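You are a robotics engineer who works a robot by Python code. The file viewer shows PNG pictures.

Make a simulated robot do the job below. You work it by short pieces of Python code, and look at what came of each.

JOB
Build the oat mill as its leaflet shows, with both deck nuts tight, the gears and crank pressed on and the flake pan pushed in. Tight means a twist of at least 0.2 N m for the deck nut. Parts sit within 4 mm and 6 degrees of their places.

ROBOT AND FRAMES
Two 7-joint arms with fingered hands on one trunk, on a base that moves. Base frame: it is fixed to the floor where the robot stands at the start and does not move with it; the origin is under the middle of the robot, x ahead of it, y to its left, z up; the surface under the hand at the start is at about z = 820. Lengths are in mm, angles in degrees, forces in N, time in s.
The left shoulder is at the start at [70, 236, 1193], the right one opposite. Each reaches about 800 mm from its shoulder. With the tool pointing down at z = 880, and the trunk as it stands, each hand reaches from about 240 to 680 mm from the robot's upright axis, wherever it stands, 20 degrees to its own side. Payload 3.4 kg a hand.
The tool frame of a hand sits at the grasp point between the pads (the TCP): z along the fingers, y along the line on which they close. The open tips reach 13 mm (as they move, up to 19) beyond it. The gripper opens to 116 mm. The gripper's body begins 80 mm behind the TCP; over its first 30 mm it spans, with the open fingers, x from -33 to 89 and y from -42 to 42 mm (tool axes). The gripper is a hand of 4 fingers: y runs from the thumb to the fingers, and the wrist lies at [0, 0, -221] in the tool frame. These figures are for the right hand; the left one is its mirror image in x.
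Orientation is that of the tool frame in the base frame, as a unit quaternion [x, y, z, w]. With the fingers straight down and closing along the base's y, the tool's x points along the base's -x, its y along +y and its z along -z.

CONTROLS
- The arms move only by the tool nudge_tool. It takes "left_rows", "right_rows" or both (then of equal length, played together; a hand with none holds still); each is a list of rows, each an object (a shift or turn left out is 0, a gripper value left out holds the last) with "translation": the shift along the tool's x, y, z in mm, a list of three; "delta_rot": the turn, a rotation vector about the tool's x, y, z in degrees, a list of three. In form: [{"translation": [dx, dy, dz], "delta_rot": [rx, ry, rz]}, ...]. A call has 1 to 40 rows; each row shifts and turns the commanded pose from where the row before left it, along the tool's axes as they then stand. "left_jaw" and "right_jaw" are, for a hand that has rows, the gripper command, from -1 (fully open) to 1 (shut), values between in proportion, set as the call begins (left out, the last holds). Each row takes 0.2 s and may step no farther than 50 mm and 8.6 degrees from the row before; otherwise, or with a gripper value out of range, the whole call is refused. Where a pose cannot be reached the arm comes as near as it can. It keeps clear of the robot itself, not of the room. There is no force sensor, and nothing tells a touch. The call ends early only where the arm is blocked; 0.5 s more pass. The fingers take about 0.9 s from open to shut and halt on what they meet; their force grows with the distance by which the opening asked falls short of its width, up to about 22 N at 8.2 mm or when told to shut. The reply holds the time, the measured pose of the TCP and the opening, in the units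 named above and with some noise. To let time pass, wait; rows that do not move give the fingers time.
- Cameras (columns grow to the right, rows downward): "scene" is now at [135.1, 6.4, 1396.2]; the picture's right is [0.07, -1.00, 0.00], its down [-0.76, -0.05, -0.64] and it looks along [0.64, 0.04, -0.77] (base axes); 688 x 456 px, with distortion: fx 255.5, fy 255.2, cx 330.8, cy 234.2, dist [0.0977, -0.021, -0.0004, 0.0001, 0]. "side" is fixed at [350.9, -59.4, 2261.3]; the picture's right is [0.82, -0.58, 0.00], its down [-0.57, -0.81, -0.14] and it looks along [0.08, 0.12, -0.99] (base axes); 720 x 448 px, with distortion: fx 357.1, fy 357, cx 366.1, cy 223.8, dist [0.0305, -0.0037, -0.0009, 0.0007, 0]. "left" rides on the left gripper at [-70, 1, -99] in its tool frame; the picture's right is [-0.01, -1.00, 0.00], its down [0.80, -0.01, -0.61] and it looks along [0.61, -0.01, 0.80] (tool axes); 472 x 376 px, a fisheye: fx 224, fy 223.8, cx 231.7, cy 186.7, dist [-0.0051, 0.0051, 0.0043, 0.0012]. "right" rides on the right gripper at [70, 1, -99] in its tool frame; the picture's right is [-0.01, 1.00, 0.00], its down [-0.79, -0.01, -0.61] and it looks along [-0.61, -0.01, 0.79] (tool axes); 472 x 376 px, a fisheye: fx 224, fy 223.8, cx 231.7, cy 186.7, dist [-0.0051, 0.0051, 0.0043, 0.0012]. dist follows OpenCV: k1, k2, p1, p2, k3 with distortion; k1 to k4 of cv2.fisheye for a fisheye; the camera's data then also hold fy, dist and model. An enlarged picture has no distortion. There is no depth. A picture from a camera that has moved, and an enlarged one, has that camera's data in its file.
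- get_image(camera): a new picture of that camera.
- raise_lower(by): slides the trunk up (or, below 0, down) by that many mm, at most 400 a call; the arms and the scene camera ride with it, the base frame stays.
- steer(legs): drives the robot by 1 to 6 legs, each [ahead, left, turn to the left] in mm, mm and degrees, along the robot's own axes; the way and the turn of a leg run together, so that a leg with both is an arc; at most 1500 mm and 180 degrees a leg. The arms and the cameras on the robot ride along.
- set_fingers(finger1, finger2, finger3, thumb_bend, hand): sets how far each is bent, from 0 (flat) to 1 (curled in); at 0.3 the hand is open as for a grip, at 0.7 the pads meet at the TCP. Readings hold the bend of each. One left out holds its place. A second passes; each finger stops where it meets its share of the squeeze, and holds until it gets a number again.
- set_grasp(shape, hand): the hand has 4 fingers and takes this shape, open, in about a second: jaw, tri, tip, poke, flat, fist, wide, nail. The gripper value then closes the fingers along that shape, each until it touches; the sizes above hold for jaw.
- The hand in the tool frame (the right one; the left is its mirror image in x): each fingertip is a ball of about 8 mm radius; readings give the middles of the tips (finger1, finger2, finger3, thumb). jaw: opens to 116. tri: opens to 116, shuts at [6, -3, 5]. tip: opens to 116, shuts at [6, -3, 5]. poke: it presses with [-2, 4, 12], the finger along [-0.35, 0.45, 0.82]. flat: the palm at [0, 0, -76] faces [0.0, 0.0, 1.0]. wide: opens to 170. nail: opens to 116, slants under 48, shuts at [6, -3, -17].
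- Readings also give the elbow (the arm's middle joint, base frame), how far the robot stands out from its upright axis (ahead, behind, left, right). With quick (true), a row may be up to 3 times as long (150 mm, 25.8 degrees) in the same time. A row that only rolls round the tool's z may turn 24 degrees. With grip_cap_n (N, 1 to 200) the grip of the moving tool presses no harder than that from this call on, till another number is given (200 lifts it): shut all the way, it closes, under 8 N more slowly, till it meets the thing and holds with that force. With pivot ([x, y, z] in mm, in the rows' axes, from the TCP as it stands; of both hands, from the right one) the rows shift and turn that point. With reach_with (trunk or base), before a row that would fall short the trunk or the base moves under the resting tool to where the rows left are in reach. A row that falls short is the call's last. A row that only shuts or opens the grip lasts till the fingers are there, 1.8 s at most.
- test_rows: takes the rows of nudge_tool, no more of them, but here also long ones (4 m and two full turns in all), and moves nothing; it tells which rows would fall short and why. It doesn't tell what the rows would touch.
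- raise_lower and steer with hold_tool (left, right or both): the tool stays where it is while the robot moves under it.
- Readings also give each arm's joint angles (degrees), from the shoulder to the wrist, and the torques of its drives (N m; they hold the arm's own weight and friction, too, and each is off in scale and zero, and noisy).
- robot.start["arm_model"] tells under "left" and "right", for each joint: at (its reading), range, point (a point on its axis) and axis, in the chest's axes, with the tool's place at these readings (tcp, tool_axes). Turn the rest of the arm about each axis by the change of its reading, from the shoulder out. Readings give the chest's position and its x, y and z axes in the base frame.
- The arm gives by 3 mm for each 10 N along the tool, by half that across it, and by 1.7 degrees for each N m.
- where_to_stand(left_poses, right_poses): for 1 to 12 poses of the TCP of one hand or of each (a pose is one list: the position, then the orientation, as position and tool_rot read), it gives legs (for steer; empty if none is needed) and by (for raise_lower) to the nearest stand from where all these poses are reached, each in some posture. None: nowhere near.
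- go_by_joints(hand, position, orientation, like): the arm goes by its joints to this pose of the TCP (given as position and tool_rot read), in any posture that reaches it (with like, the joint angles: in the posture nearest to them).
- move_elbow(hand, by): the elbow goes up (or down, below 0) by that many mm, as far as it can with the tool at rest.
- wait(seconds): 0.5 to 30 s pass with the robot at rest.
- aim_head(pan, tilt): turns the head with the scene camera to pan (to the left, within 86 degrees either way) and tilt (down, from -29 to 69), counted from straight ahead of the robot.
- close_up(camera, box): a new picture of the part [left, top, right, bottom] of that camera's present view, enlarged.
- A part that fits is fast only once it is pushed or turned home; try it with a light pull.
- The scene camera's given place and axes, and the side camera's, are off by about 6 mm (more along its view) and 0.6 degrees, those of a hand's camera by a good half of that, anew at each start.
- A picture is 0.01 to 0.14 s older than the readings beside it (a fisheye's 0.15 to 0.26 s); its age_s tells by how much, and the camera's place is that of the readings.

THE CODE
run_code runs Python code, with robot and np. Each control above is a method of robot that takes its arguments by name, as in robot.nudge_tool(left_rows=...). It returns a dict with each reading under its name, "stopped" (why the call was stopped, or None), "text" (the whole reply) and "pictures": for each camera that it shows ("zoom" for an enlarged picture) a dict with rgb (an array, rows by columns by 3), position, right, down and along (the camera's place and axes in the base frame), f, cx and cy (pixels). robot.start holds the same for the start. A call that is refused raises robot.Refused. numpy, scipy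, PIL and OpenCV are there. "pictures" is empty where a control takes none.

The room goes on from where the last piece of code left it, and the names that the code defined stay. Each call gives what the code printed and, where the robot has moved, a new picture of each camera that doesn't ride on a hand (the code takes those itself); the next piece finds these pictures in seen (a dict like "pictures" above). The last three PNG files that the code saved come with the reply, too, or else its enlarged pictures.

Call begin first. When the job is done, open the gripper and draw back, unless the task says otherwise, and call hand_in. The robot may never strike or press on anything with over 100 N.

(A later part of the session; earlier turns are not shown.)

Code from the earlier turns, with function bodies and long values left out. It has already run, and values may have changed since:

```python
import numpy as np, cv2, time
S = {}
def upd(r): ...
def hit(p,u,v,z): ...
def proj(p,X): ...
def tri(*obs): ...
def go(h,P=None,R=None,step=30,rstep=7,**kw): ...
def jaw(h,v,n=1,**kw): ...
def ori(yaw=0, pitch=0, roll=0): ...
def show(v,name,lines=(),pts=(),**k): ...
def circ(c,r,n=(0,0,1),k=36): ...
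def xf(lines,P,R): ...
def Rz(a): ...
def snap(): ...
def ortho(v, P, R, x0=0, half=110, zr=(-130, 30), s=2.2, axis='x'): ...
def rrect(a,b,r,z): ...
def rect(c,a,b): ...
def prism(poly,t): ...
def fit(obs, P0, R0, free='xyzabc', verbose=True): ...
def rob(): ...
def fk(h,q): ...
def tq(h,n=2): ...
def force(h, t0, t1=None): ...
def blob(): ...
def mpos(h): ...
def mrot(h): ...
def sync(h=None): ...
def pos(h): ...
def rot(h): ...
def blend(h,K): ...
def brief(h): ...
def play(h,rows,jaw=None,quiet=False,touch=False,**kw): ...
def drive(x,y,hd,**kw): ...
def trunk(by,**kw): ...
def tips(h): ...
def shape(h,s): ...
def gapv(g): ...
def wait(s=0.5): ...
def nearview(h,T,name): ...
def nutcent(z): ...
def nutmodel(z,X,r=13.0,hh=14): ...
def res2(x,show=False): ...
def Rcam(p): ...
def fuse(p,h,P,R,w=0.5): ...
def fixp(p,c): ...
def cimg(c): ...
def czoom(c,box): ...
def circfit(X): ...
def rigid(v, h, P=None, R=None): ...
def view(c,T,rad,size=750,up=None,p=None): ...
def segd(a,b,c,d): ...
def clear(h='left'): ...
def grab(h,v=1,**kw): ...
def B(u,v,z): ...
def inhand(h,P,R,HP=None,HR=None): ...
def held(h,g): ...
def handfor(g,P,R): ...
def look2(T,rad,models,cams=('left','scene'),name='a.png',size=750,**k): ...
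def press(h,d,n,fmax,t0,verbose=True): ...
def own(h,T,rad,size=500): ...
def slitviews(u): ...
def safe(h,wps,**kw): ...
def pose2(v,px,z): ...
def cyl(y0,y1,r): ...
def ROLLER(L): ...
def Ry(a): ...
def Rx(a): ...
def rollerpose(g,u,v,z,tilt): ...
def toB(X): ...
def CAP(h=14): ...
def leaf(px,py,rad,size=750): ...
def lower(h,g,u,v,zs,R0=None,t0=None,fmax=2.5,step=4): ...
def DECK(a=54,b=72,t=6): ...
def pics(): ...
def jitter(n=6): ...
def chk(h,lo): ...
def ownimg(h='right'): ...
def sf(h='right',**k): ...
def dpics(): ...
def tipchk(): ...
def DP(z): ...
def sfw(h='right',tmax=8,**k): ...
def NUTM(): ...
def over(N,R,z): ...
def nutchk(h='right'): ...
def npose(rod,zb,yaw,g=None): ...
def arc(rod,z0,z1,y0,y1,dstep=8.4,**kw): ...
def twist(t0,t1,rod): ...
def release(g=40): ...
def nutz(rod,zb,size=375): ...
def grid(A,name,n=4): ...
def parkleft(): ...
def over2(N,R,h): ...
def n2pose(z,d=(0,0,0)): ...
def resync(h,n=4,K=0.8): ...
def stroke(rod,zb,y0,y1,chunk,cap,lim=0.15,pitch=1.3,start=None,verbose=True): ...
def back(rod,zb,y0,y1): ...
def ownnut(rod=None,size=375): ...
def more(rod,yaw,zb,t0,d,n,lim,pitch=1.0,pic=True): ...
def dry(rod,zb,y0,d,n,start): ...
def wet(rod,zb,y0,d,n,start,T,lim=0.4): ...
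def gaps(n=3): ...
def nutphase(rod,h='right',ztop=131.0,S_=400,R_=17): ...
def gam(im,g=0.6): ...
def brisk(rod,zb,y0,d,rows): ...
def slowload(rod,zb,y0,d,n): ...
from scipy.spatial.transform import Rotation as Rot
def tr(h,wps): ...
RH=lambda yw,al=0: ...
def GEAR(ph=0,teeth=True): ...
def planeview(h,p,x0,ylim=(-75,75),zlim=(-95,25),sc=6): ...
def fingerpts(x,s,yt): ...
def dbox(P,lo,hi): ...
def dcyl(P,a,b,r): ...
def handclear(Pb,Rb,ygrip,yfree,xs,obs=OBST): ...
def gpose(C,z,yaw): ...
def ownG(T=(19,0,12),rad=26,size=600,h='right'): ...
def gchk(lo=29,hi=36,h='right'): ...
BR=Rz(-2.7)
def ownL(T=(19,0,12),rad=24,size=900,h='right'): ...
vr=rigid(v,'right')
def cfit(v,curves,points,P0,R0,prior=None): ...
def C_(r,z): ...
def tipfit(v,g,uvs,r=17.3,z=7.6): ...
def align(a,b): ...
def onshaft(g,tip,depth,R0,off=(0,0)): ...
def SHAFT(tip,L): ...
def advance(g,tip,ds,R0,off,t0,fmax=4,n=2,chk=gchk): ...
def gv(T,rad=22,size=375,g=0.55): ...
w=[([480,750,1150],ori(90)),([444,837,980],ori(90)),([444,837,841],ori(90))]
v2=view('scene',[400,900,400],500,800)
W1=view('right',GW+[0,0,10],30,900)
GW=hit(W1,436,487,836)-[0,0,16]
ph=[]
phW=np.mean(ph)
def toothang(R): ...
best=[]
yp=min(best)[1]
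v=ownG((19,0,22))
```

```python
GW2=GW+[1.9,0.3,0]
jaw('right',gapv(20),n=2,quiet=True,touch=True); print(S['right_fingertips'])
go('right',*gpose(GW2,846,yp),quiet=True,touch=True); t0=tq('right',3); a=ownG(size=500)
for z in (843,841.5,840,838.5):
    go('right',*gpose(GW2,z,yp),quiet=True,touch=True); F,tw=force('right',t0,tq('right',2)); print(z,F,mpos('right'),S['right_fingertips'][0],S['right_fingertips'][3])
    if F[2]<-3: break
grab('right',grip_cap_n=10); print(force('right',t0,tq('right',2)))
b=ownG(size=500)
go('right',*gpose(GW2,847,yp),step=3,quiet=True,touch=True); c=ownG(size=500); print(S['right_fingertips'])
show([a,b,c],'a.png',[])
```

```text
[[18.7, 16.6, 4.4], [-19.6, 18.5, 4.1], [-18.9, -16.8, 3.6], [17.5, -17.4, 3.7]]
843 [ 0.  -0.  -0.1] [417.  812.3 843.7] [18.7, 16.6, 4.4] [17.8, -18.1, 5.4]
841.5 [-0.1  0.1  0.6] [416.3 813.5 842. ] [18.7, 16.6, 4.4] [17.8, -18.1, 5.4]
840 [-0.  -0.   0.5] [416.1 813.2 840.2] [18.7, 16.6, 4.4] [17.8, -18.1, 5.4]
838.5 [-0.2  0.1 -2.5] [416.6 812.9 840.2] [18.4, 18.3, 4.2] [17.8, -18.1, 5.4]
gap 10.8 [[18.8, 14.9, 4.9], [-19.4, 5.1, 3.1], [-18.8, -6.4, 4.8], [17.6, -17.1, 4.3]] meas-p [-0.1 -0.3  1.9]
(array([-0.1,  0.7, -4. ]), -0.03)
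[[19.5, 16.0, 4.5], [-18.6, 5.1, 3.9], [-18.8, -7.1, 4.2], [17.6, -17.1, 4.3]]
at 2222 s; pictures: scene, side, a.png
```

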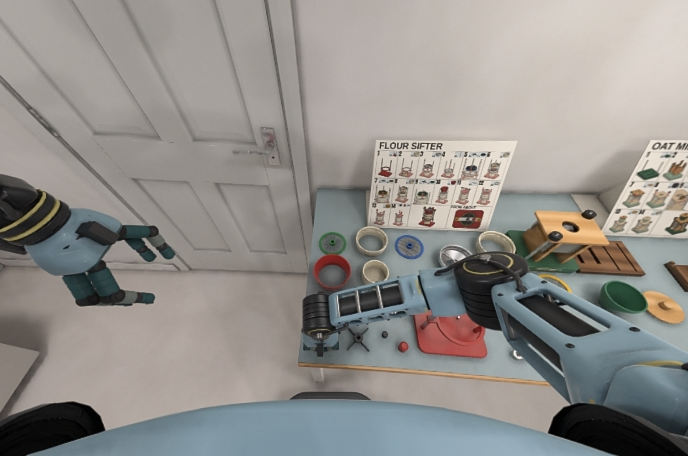

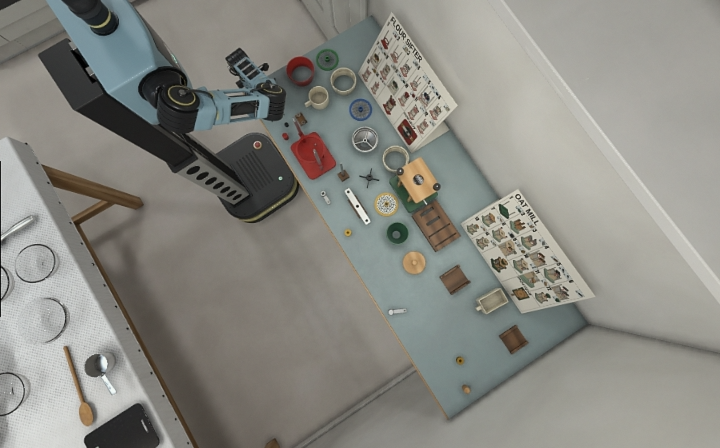

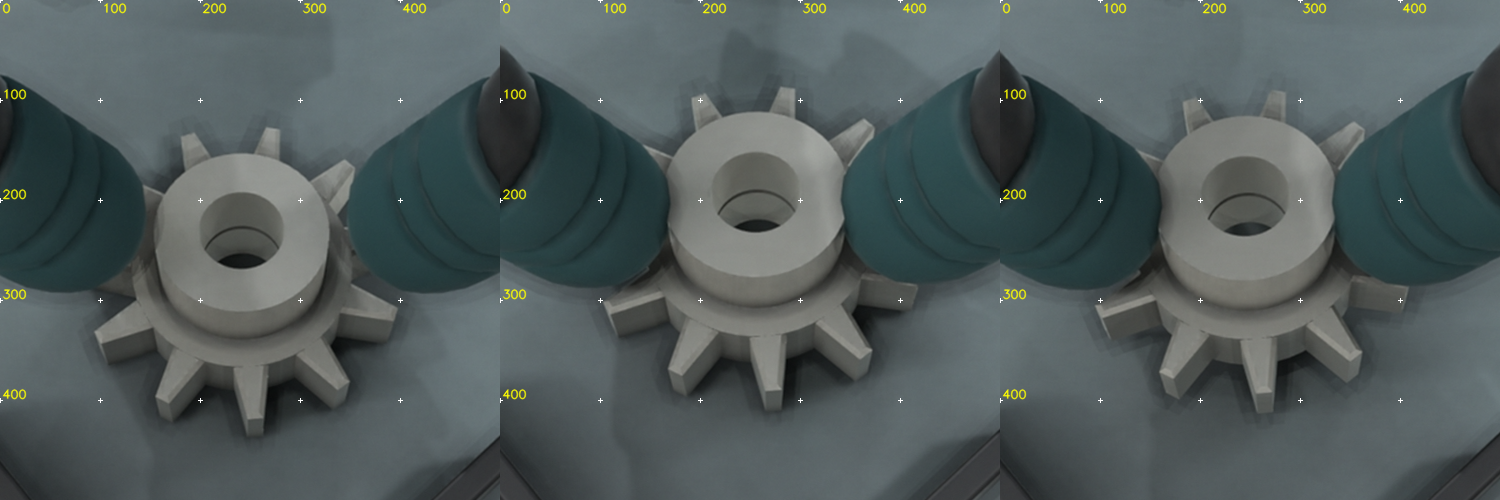

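```python
safe('right',[gpose(GW2,900,yp),([440,800,1010],ori(180)),([615,720,1030],ori(180))],step=25,quiet=True); print(gchk(),clear('right'),S['right_elbow'])
safe('left',[([470,930,1200],ori(89,15))],quiet=True); print(S['left_elbow'],S['stands out'])
drive(125,450,0); print(gchk(),clear('right'),clear('left'))
drive(125,153,0); print(gchk(),clear('right'),clear('left'))
show(ownG(size=500),'a.png',[])
```

```text
33.2 [183, 172, 190] [452.5, 465.8, 1314.6]
[345.5, 1256.6, 1333.4] [579.0, 263.0, 534.0, 388.0]
robot [122.8 450.    0.4] None out [579.0, 263.0, 533.0, 390.0]
right p=[ 606.2  380.  1029.5] meas-p=[0. 0. 0.] ypr=[-179.3    0.    -0.3] dR=[0. 0. 0.] gap=12.0 j=[75, 25, -94, 86, -103, 79, -27] elbow=[444, 123, 1316]
left p=[ 460.6  590.  1201. ] meas-p=[0. 0. 0.] ypr=[89.2 15.2 -0. ] dR=[0. 0. 0.] gap=60.2 j=[64, 62, -57, 136, -86, 91, 71] elbow=[332, 914, 1335]
33.2 [289, 175, 63] [369, 306, 92]
robot [122.  148.6   0.2] None out [579.0, 263.0, 533.0, 390.0]
right p=[ 607.5   83.7 1028.2] meas-p=[0. 0. 0.] ypr=[-179.4    0.    -0.3] dR=[0. 0. 0.] gap=12.0 j=[75, 25, -94, 86, -103, 79, -27] elbow=[445, -169, 1315]
left p=[ 461.4  293.  1198.7] meas-p=[0. 0. 0.] ypr=[89.1 15.3 -0.1] dR=[0. 0. 0.] gap=60.2 j=[64, 62, -57, 136, -86, 91, 71] elbow=[337, 617, 1332]
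33.2 [514, 298, 200] [237, 241, 110]
at 2233 s; pictures: scene, side, a.png
```

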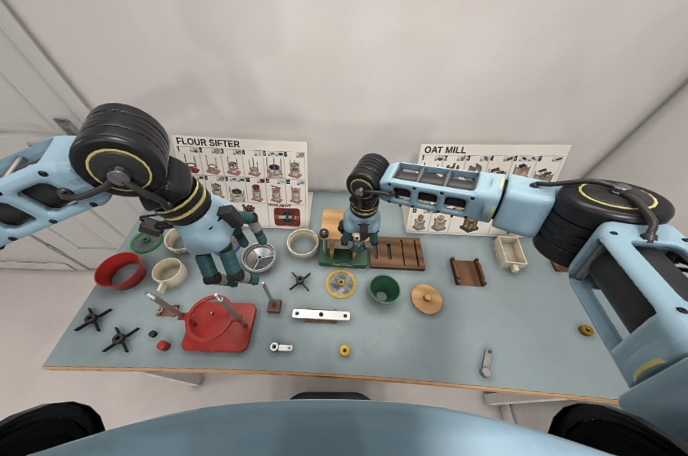

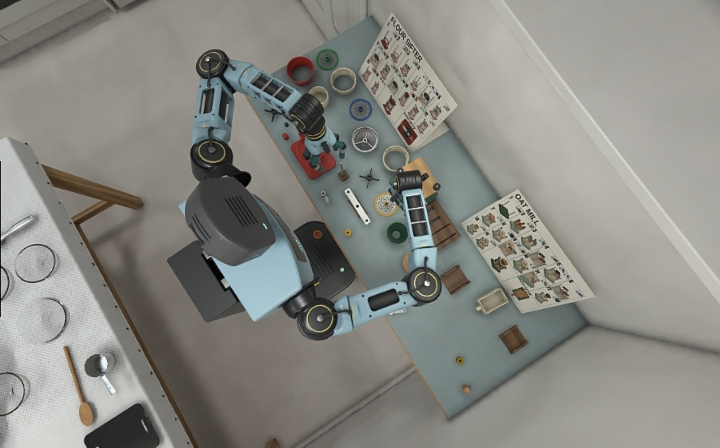

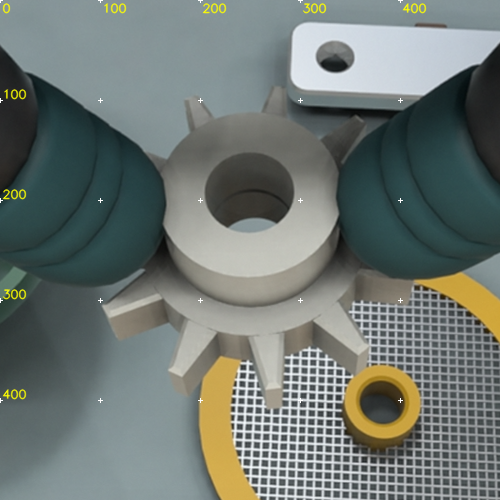

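```python
safe('right',[([560,-60,1030],ori(120)),([500,-200,1010],ori(60)),([470,-290,1000],ori(15))],step=25,quiet=True); print(gchk())
trunk(-65)
drive(322,135,0); upd(robot.aim_head(pan=4,tilt=52)); print(clear('left'))
w=[([660,-220,930],Rx(30)*ori(0)),([685,-150,935],BR*Rx(70)*ori(-10)),(B(0,-160,80),RH(-45)),(B(4,-140,73),RH(-90)),(B(4,-130,73),RH(-126))]
print(tr('right',w+[(B(4,-68,73),RH(-126))]))
safe('right',w,step=20,rstep=6,quiet=True); print(gchk(),S['right_joint angles'],S['right_elbow'])
v=ownL(); vr=rigid(v,'right'); show(vr,'a.png',[])
```

```text
31.7
chest [125.4, 152.5, 1318.9] None
robot [320.4 143.2   0.1] None out [407.0, 263.0, 532.0, 570.0]
right p=[ 670.7 -302.1  936.5] meas-p=[0. 0. 0.] ypr=[14.9  0.1  0. ] dR=[0. 0. 0.] gap=11.9 j=[64, 92, -95, 110, -101, 61, 96] elbow=[410, -373, 1311]
left p=[ 662.1  278.9 1133.9] meas-p=[0. 0. 0.] ypr=[89.  15.3  0. ] dR=[0. 0. 0.] gap=60.2 j=[64, 61, -57, 136, -86, 91, 70] elbow=[535, 606, 1267]
[149, 168, 150]
every row is in reach
Traceback (most recent call last):
  File "code240", line 6, in <module>
    safe('right',w,step=20,rstep=6,quiet=True); print(gchk(),S['right_joint angles'],S['right_elbow'])
                                                      ~~~~^^
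  File "code218", line 7, in gchk
    if not lo<d<hi: raise Stop('part lost? %s'%t)
                    ^^^^^^^^^^^^^^^^^^^^^^^^^^^^^
Stop: part lost? [[ 18.8   4.4   4.7]
 [-19.6   4.9   5. ]
 [-19.5  -4.8   6.1]
 [ 19.2  -6.3   4.1]]
at 2251 s; pictures: scene, side
```

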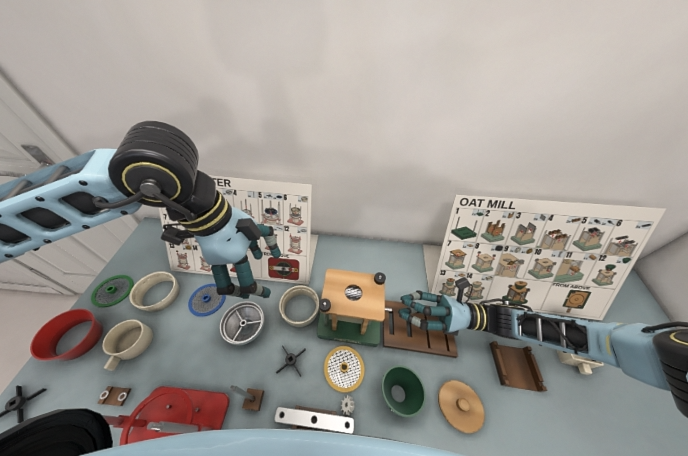

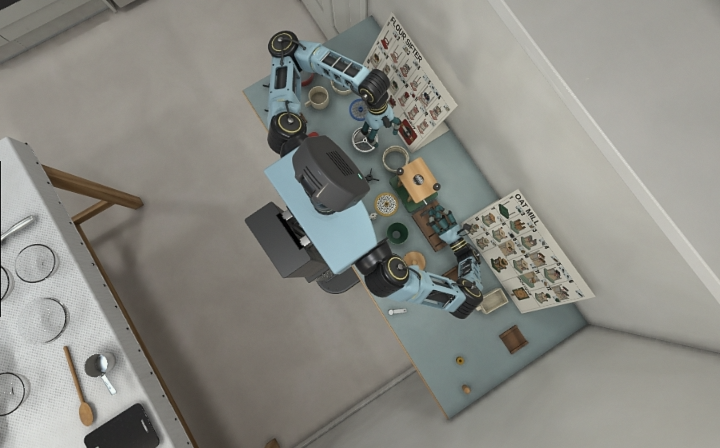

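```python
p=seen['scene']
v=view('scene',[510,105,828],70,900); show(v,'a.png',[])
v2=view('scene',[600,0,830],220,1000); show(v2,'b.png',[])
```

```text
at 2251 s; pictures: a.png, b.png
```

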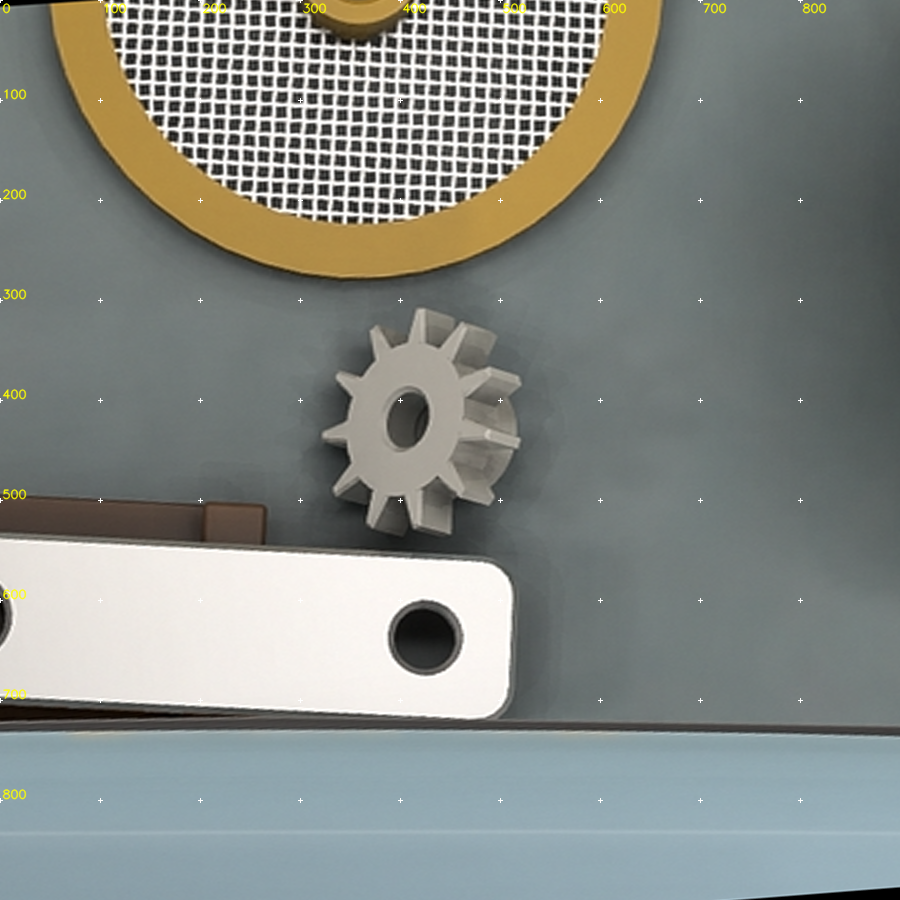

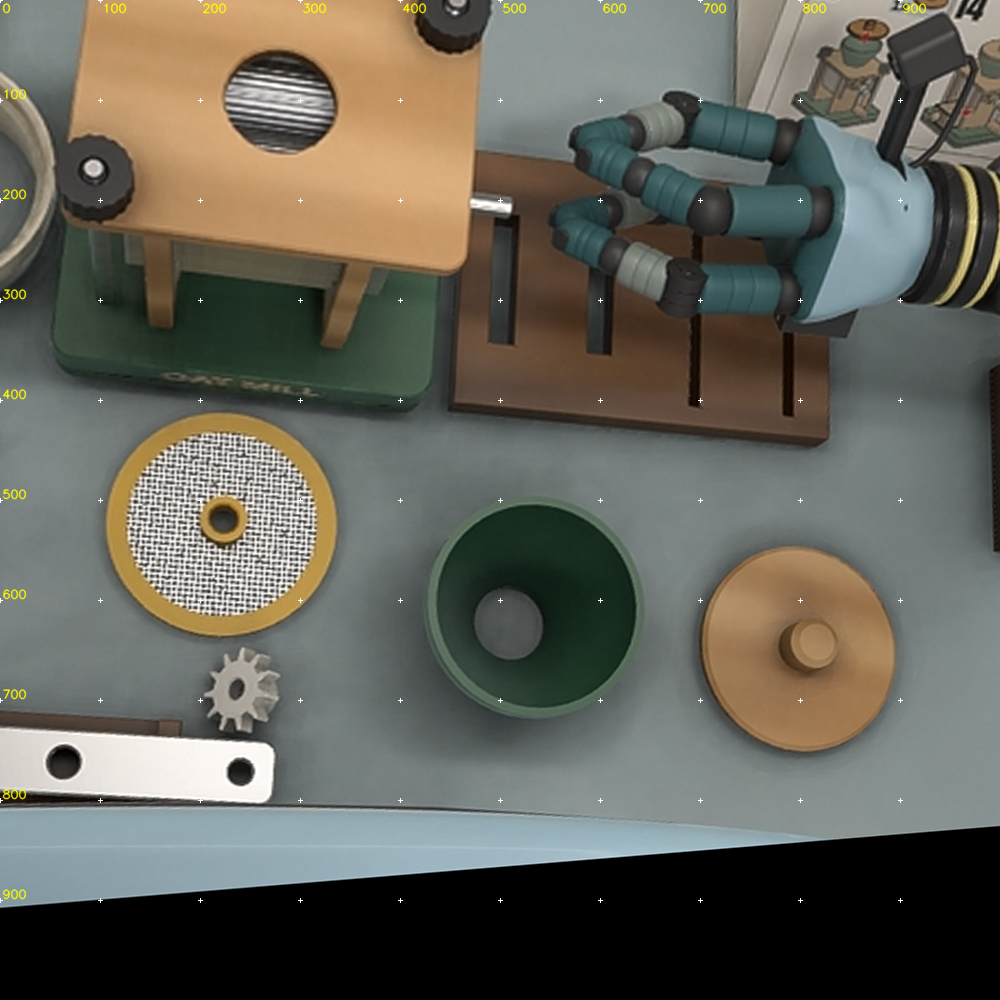

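```python
VS1=v
safe('right',[(B(4,-150,90),RH(-90)),(B(0,-170,110),RH(-45)),([680,-140,990],BR*Rx(60)*ori(-10)),([690,-120,1040],ori(15,0))],quiet=True)
jaw('right',gapv(60),n=2,quiet=True,grip_cap_n=200)
safe('left',[([660,290,1190],ori(89,15))],quiet=True)
drive(140,100,0); print(clear('left'))
safe('right',[([520,-40,1020],ori(90)),([520,95,940],ori(90))],quiet=True); resync('right'); print(S['right_joint angles'])
Q1=view('right',[510,108,832],45,750)
safe('right',[([520,108,940],ori(178))],quiet=True); wait(0.5)
Q2=view('right',[510,108,832],45,750); show([Q1,Q2],'a.png',[])
```

```text
robot [140.6  97.    0.4] None out [416.0, 263.0, 534.0, 556.0]
right p=[ 510.1 -162.9 1041. ] meas-p=[0. 0. 0.] ypr=[14.7  0.   0. ] dR=[0. 0. 0.] gap=59.8 j=[75, 74, -87, 129, -100, 84, 130] elbow=[309, -396, 1297]
left p=[ 479.4  247.5 1189.9] meas-p=[0. 0. 0.] ypr=[89.  14.8  0. ] dR=[0. 0. 0.] gap=60.2 j=[70, 61, -52, 134, -77, 98, 72] elbow=[362, 560, 1292]
[177, 187, 136]
[69.0, 19.2, -96.7, 100.9, -112.6, 80.9, 84.6]
at 2273 s; pictures: scene, side, a.png
```

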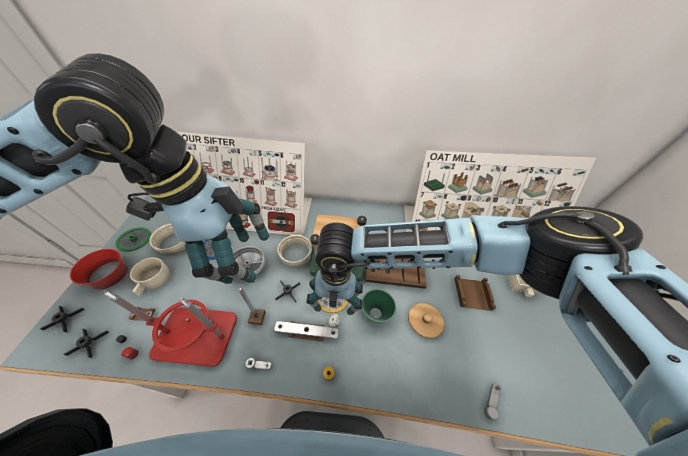

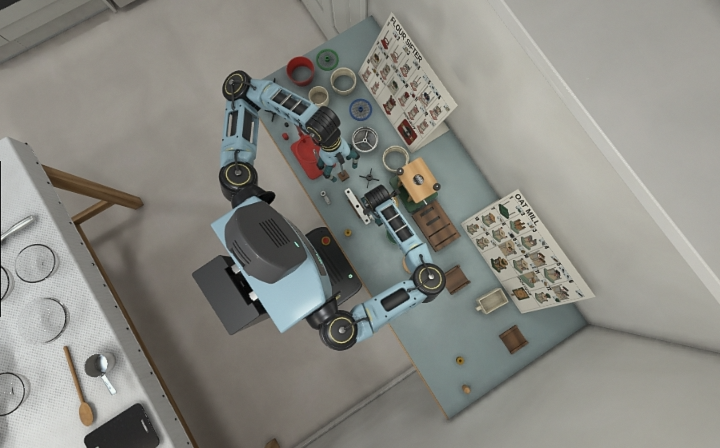

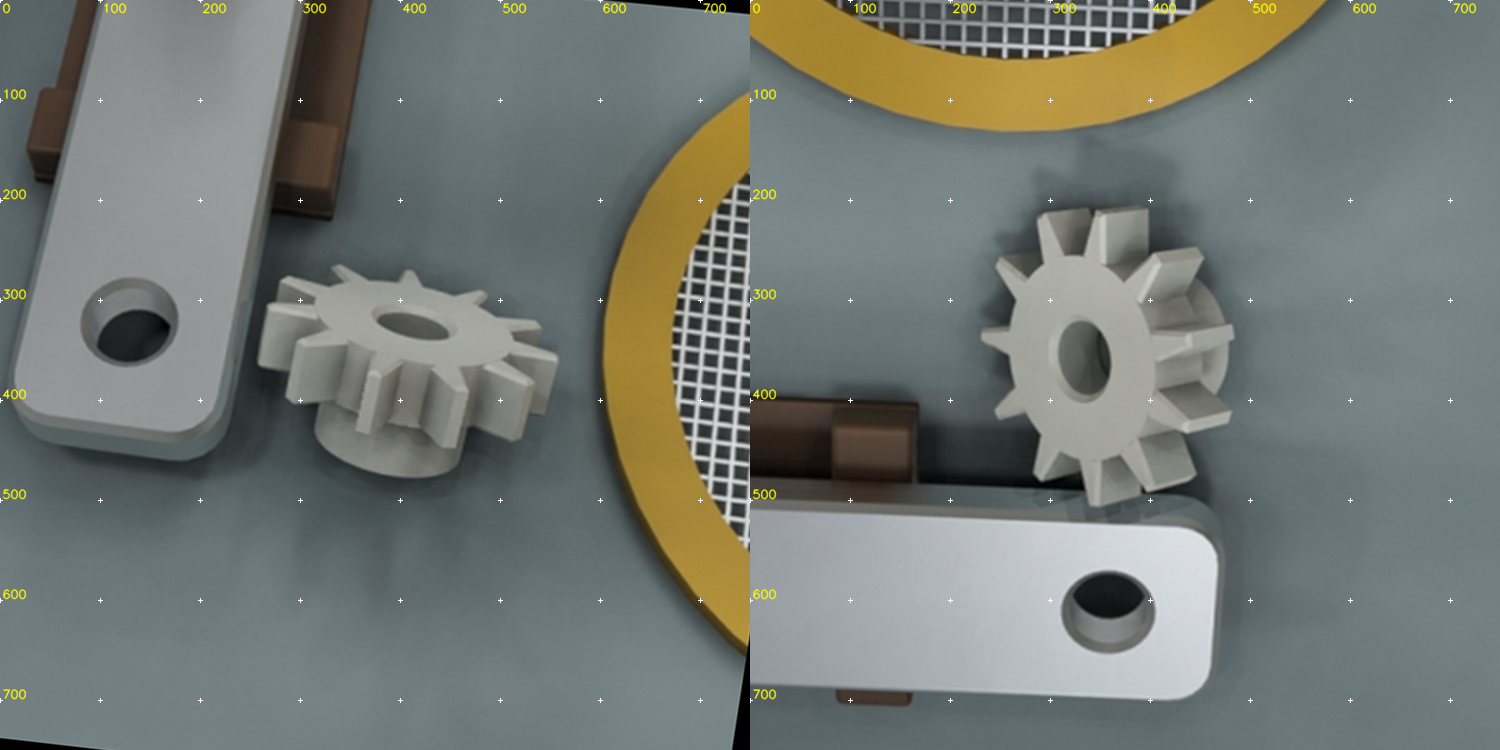

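```python
def T3(*a):
    X=tri(*a); return X[0] if isinstance(X,tuple) else X
Cf=T3((Q1,415,326),(Q2,334,358)); print('face',Cf,'barhole',T3((Q1,130,321),(Q2,358,612)),'blocktop',T3((Q1,335,124),(Q2,82,426)))
tp=[((408,270),(232,336)),((487,291),(247,259)),((541,322),(289,213)),((557,355),(345,210)),((524,384),(424,251))]
X=np.array([T3((Q1,*a),(Q2,*b)) for a,b in tp]); print(X,np.linalg.norm(X-Cf,axis=1))
tp2=[((333,266),(246,416)),((282,276),(285,480)),((268,305),(343,505))]
X=np.vstack([X,[T3((Q1,*a),(Q2,*b)) for a,b in tp2]])
n=np.linalg.svd(X-X.mean(0))[2][2]; n=n if n[2]<0 else -n; print('hub dir',n.round(2).tolist())
e=X[0]-Cf; e-=n*(e@n); e/=np.linalg.norm(e); RW=Rot.from_matrix(np.array([e,np.cross(n,e),n]).T)
show([Q1,Q2],'a.png',[xf(GEAR(0),Cf,RW)])
```

```text
face [514.2 112.7 837.1] barhole [480.5 110.  836.7] blocktop [501.  144.6 827. ]
[[512.4 125.6 825.1]
 [522.6 123.5 825.8]
 [529.5 118.1 829.6]
 [531.4 111.5 835.1]
 [528.2 103.2 843.2]] [17.7 17.7 17.8 17.4 18. ]
hub dir [-0.13, -0.68, -0.72]
at 2273 s; pictures: a.png
```

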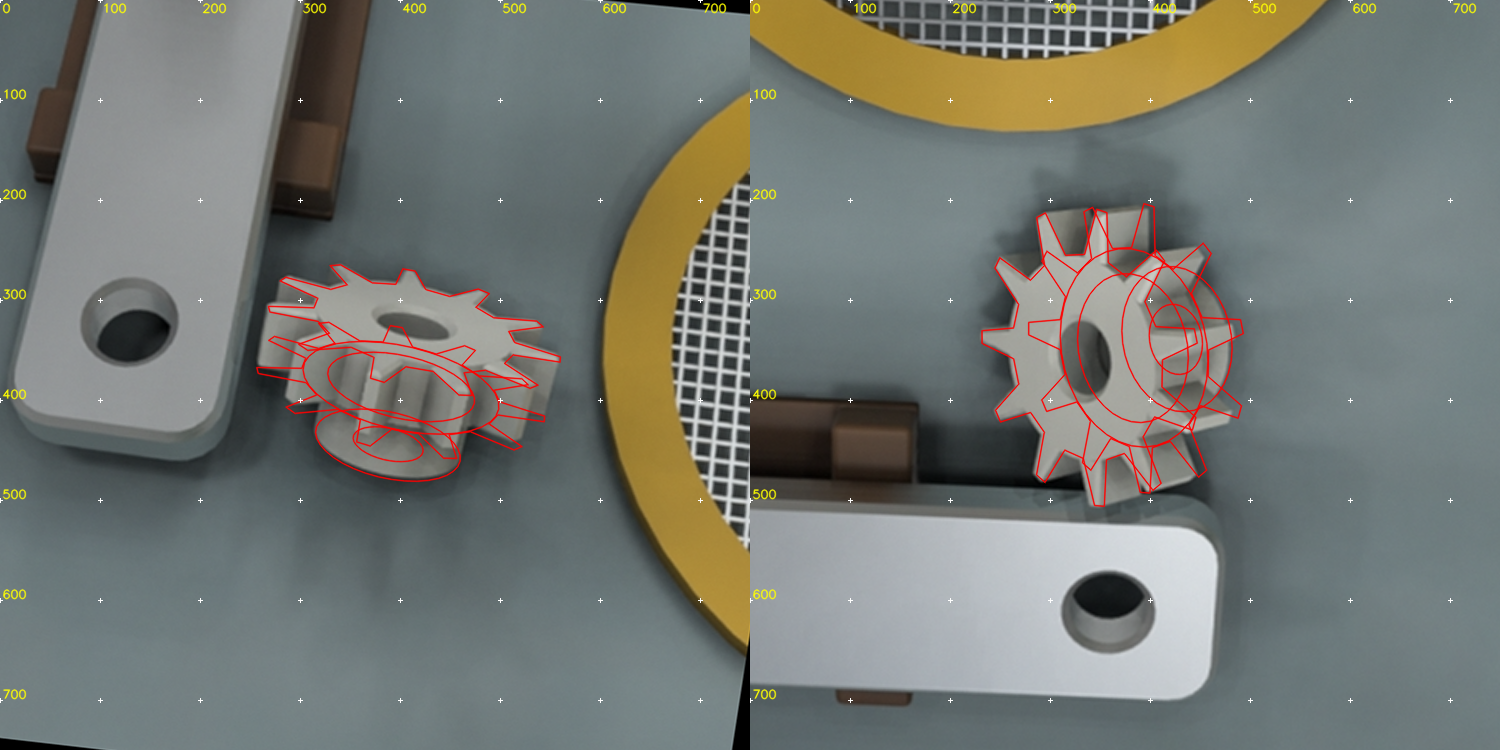

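```python
RP=ori(178,15)
def ppose(x,y,z): return np.array([x,y,z])-RP.apply([-19,0,5]),RP
jaw('right',gapv(1),n=4,quiet=True); print(S['right_fingertips'])
safe('right',[ppose(514,152,900)],quiet=True); resync('right')
go('right',*ppose(514,150,850),step=12,quiet=True,touch=True); t0=tq('right',2)
a=view('right',[514,125,832],45,500)
go('right',*ppose(514,150,831.5),step=6,quiet=True,touch=True); print(force('right',t0,tq('right',2)))
b=view('scene',[514,115,832],60,500)
for y in (140,130,120):
    go('right',*ppose(514,y,831.5),step=4,quiet=True,touch=True); F=force('right',t0,tq('right',1))[0]; print(y,F)
    if np.linalg.norm(F)>4: break
c=view('scene',[514,100,832],60,500)
show([a,b,c],'a.png',[])
```

```text
[[19.3, 6.7, 4.9], [-19.6, 4.7, 4.9], [-18.8, -4.9, 3.6], [19.1, -2.3, 3.3]]
(array([-0.2, -0. ,  0.2]), -0.05)
140 [ 0.2 -0.2 -0.3]
130 [ 0.1 -0.1 -0. ]
120 [ 0.1  0.1 -0.1]
at 2288 s; pictures: scene, side, a.png
```

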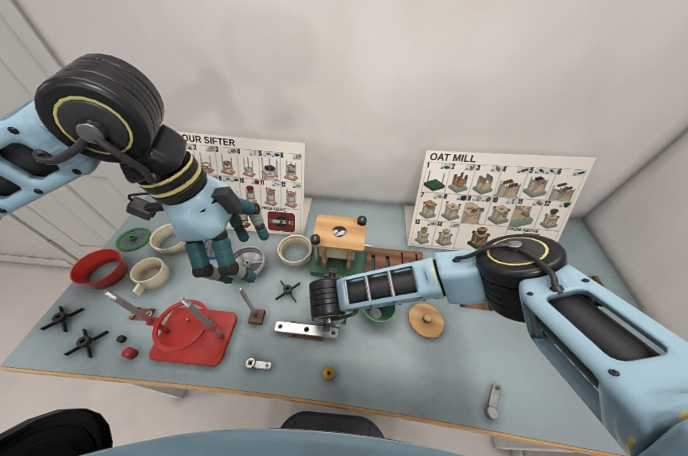

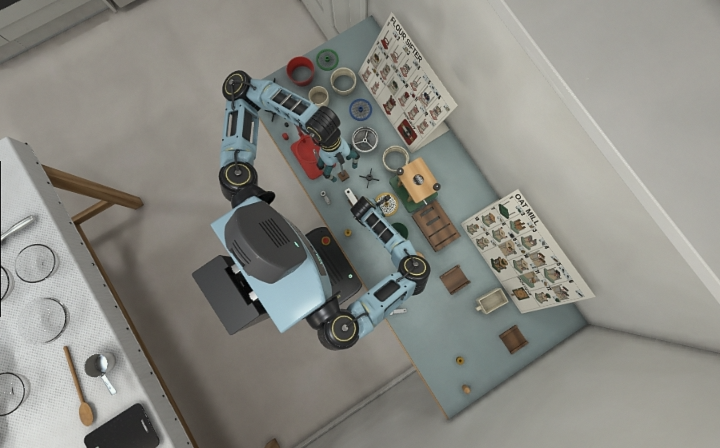

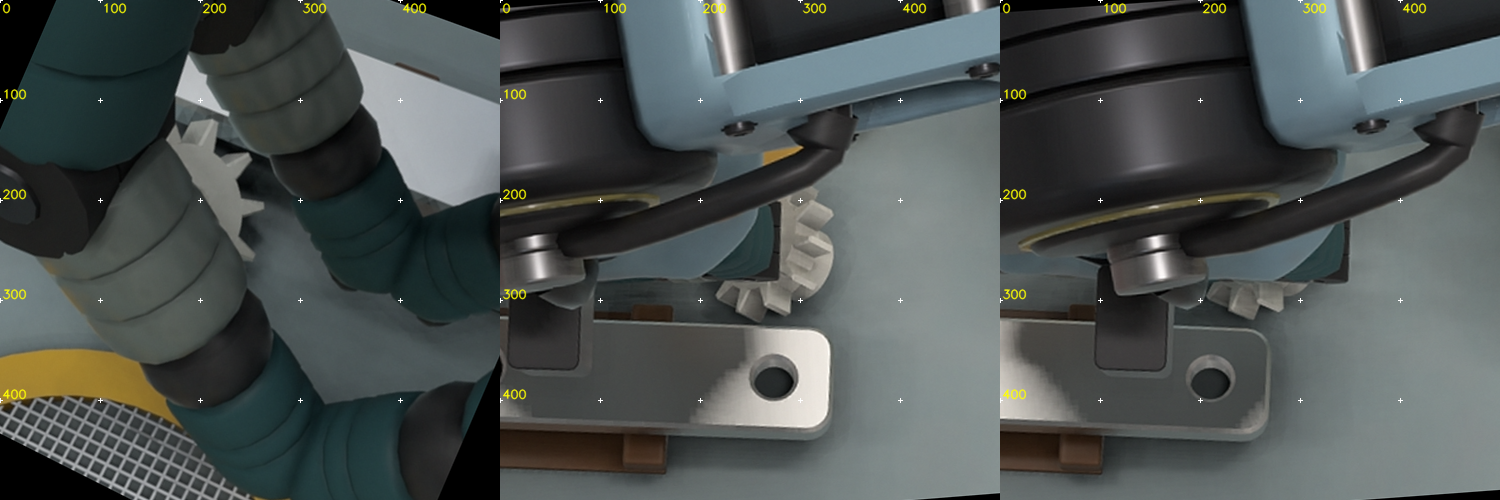

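```python
for y in (108,96):
    go('right',*ppose(514,y,831.5),step=4,quiet=True,touch=True); F=force('right',t0,tq('right',1))[0]; print(y,F)
    if np.linalg.norm(F)>4: break
go('right',*ppose(514,104,834),step=4,quiet=True,touch=True); go('right',*ppose(514,106,900),step=12,quiet=True,touch=True)
jaw('right',gapv(60),n=3,quiet=True)
safe('right',[([515,75,940],ori(178))],quiet=True); wait(0.5)
Q2=view('right',[510,65,832],45,750)
safe('right',[([520,75,940],ori(70))],quiet=True); wait(0.5)
Q1=view('right',[510,65,832],45,750); show([Q1,Q2],'a.png',[])
```

```text
108 [-0.2 -0.1  0.1]
96 [ 0.  -0.4 -1.3]
at 2301 s; pictures: scene, side, a.png
```

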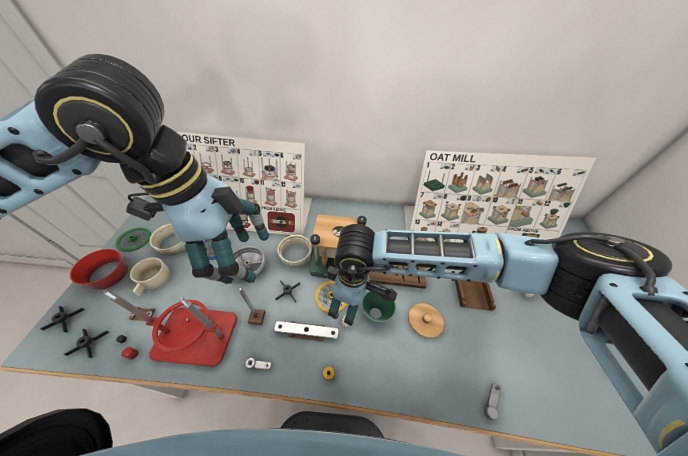

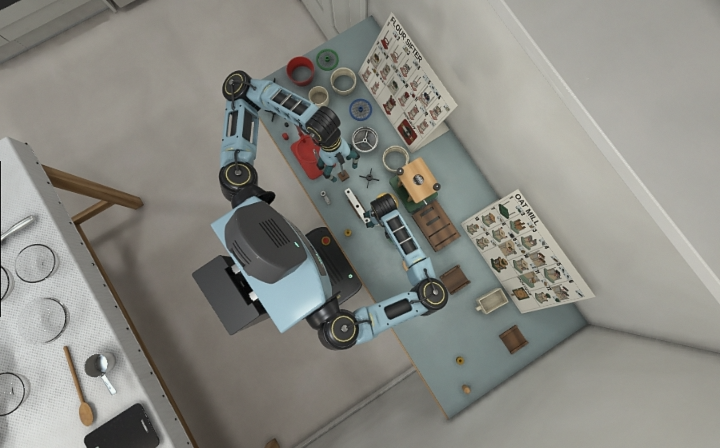

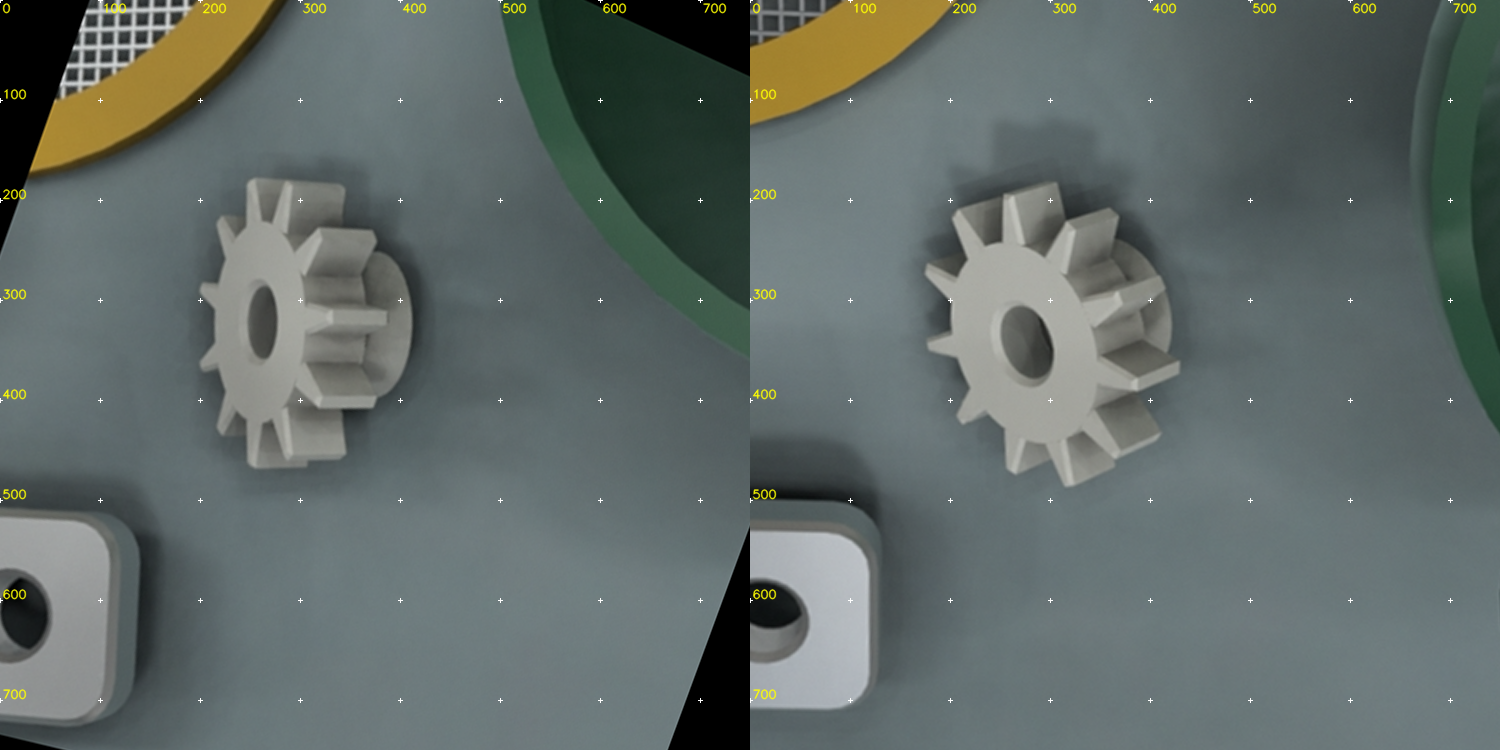

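```python
Cf=T3((Q1,259,321),(Q2,273,343)); print('face',Cf)
tp=[((201,286),(177,268)),((219,218),(204,213)),((250,180),(258,196)),((289,184),(320,224)),((320,230),(368,297)),((331,317),(385,385)),((315,402),(367,456)),((286,456),(319,485)),((251,465),(260,470)),((219,431),(209,420)),((201,367),(178,347))]
# find the right tooth correspondence by the triangulation residual
def tres(a,b):
    X=T3((Q1,*a),(Q2,*b)); return np.linalg.norm(proj(Q1,X[None])[0]-a)+np.linalg.norm(proj(Q2,X[None])[0]-b),X
for sh in(-1,0,1):
    r=[tres(tp[i][0],tp[(i+sh)%11][1]) for i in range(11)]; print(sh,np.mean([x[0] for x in r]))
sh=min((-1,0,1),key=lambda sh:np.mean([tres(tp[i][0],tp[(i+sh)%11][1])[0] for i in range(11)]))
X=np.array([tres(tp[i][0],tp[(i+sh)%11][1])[1] for i in range(11)])
n=np.linalg.svd(X-X.mean(0))[2][2]; n=n if n[2]<0 else -n; print('hub dir',n.round(2).tolist(),X.mean(0))
e=X[0]-Cf; e-=n*(e@n); e/=np.linalg.norm(e); RW=Rot.from_matrix(np.array([e,np.cross(n,e),n]).T)
show([Q1,Q2],'a.png',[xf(GEAR(0),Cf,RW)])
print('bar corner',hit(Q2,120,535,836.7),'hopper rim',hit(Q2,675,200,880))
```

```text
face [516.4  77.2 838.6]
-1 37.57651227491539
0 4.770933300378982
1 36.79024949061337
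hub dir [0.02, -0.7, -0.71] [516.3  77.1 838.6]
bar corner [491.7  95.9 836.7] hopper rim [543.6  40.3 880. ]
at 2301 s; pictures: a.png
```

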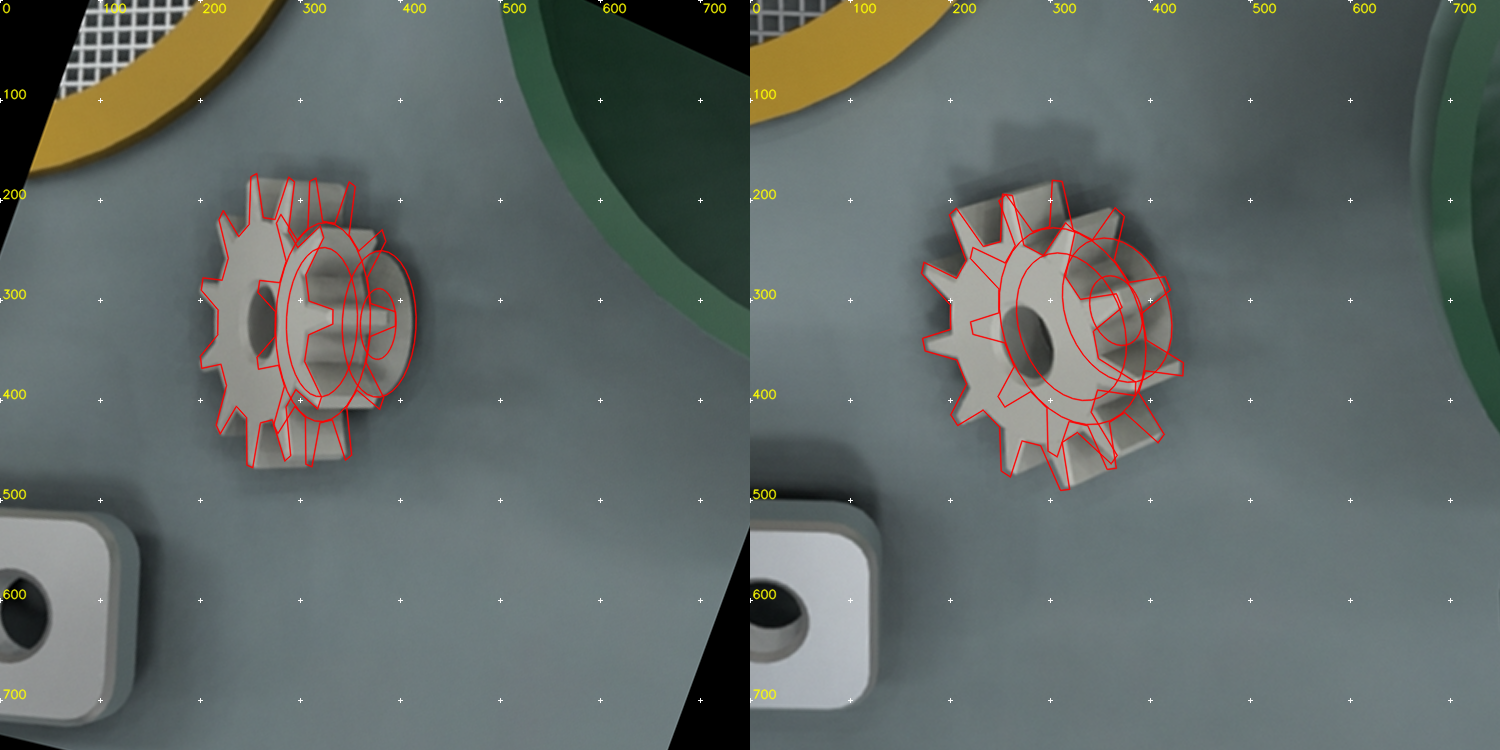

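```python
safe('right',[([520,40,1000],ori(70)),([480,-200,1020],ori(20))],quiet=True)
drive(140,30,0); trunk(30)
RLp=ori(90,-20); print(RLp.as_matrix().round(2))
PB=np.array([516.5,72.0,837.9])
def lpose(back,d=(0,0,0)): return PB+d+np.array([0,0,back])-RLp.apply([19,0,5]),RLp
jaw('left',gapv(46),n=2,quiet=True)
safe('left',[([510,130,1100],ori(90,0)),lpose(130)],quiet=True); print(clear('left'),S['left_elbow'],S['left_joint angles'])
safe('left',[lpose(60)],step=20,quiet=True); resync('left'); print(clear('left'),S['left_elbow'],S['left_joint angles'])
a=view('left',Cf,45,750); b=view('scene',Cf+[0,0,20],80,750)
show([a,b],'a.png',[xf(GEAR(0),Cf,RW)])
```

```text
robot [143.   30.2  -0.2] None out [403.0, 263.0, 535.0, 570.0]
right p=[ 476.9 -265.5 1020. ] meas-p=[0. 0. 0.] ypr=[20.1 -0.3  0.2] dR=[0. 0. 0.] gap=60.3 j=[70, 85, -87, 134, -103, 79, 120] elbow=[262, -476, 1304]
left p=[ 476.6  182.4 1190.5] meas-p=[0. 0. 0.] ypr=[89.  14.8  0. ] dR=[0. 0. 0.] gap=60.2 j=[71, 61, -51, 134, -76, 98, 72] elbow=[359, 495, 1290]
chest [145.0, 30.6, 1349.7] None
[[-0.  -1.   0. ]
 [-0.9  0.   0.3]
 [-0.3 -0.  -0.9]]
[118, 128, 173] [456.1, 310.1, 1237.2] [65.7, 14.7, -94.2, 96.5, -117.0, 102.9, 84.2]
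[101, 111, 172] [446.4, 299.5, 1212.2] [60.2, 12.3, -99.1, 87.7, -122.6, 94.4, 81.7]
at 2316 s; pictures: scene, side, a.png
```

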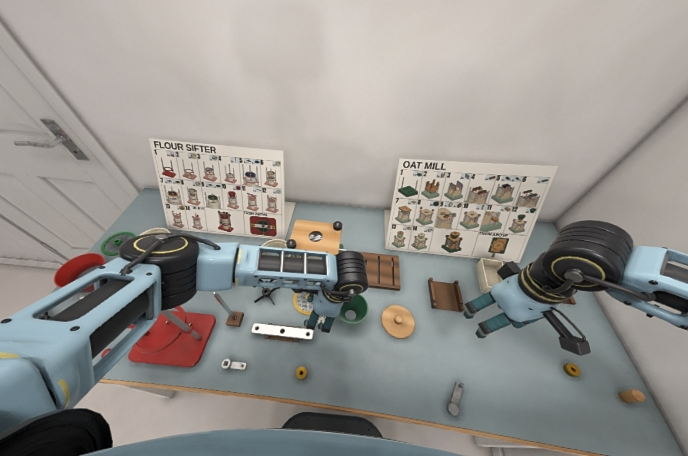

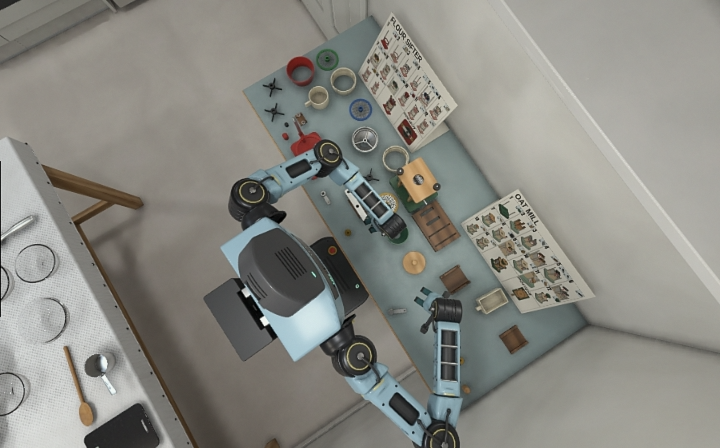

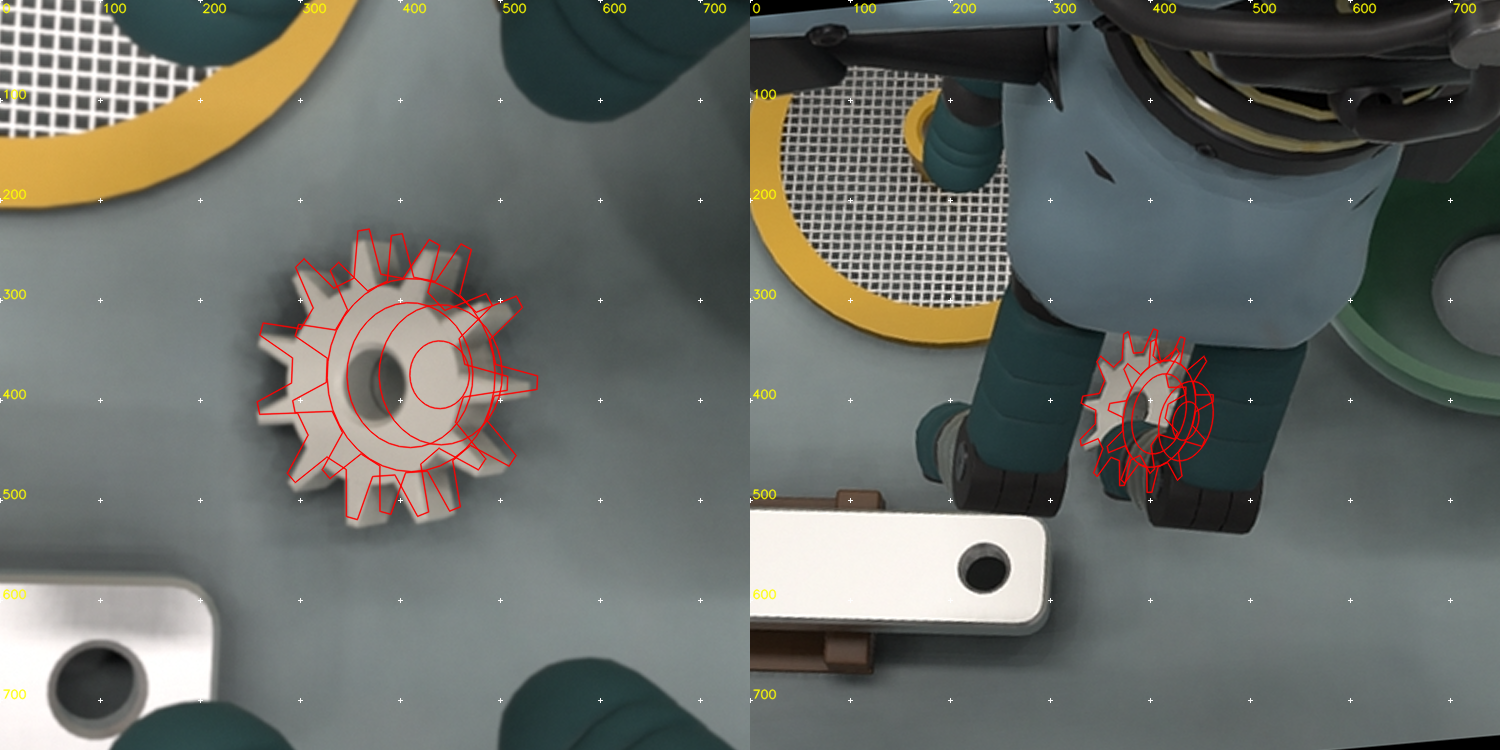

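```python
PB=np.array([515.6,72.0,837.3])
jaw('left',gapv(42),n=2,quiet=True)
go('left',*lpose(22),step=10,quiet=True,touch=True); tL=tq('left',2)
go('left',*lpose(0),step=5,quiet=True,touch=True); print(force('left',tL,tq('left',2)),mpos('left')-pos('left'),clear('left'))
tp_=np.array(S['left_fingertips']); print(tp_); W_=pos('left')+rot('left').apply(tp_)
a=view('left',Cf,45,750); b=view('scene',Cf+[0,0,10],60,750)
show([a,b],'a.png',[[circ(w_,8,np.array(a['along'])) for w_ in W_]])
```

```text
(array([ 0. , -0.1,  0.6]), -0.02) [ 1.7 -0.9 -0.2] [97, 107, 173]
[[-19.   28.9   5.1]
 [ 19.   28.7   4.7]
 [ 19.7 -29.4   5.7]
 [-19.1 -28.7   4.6]]
at 2321 s; pictures: scene, side, a.png
```

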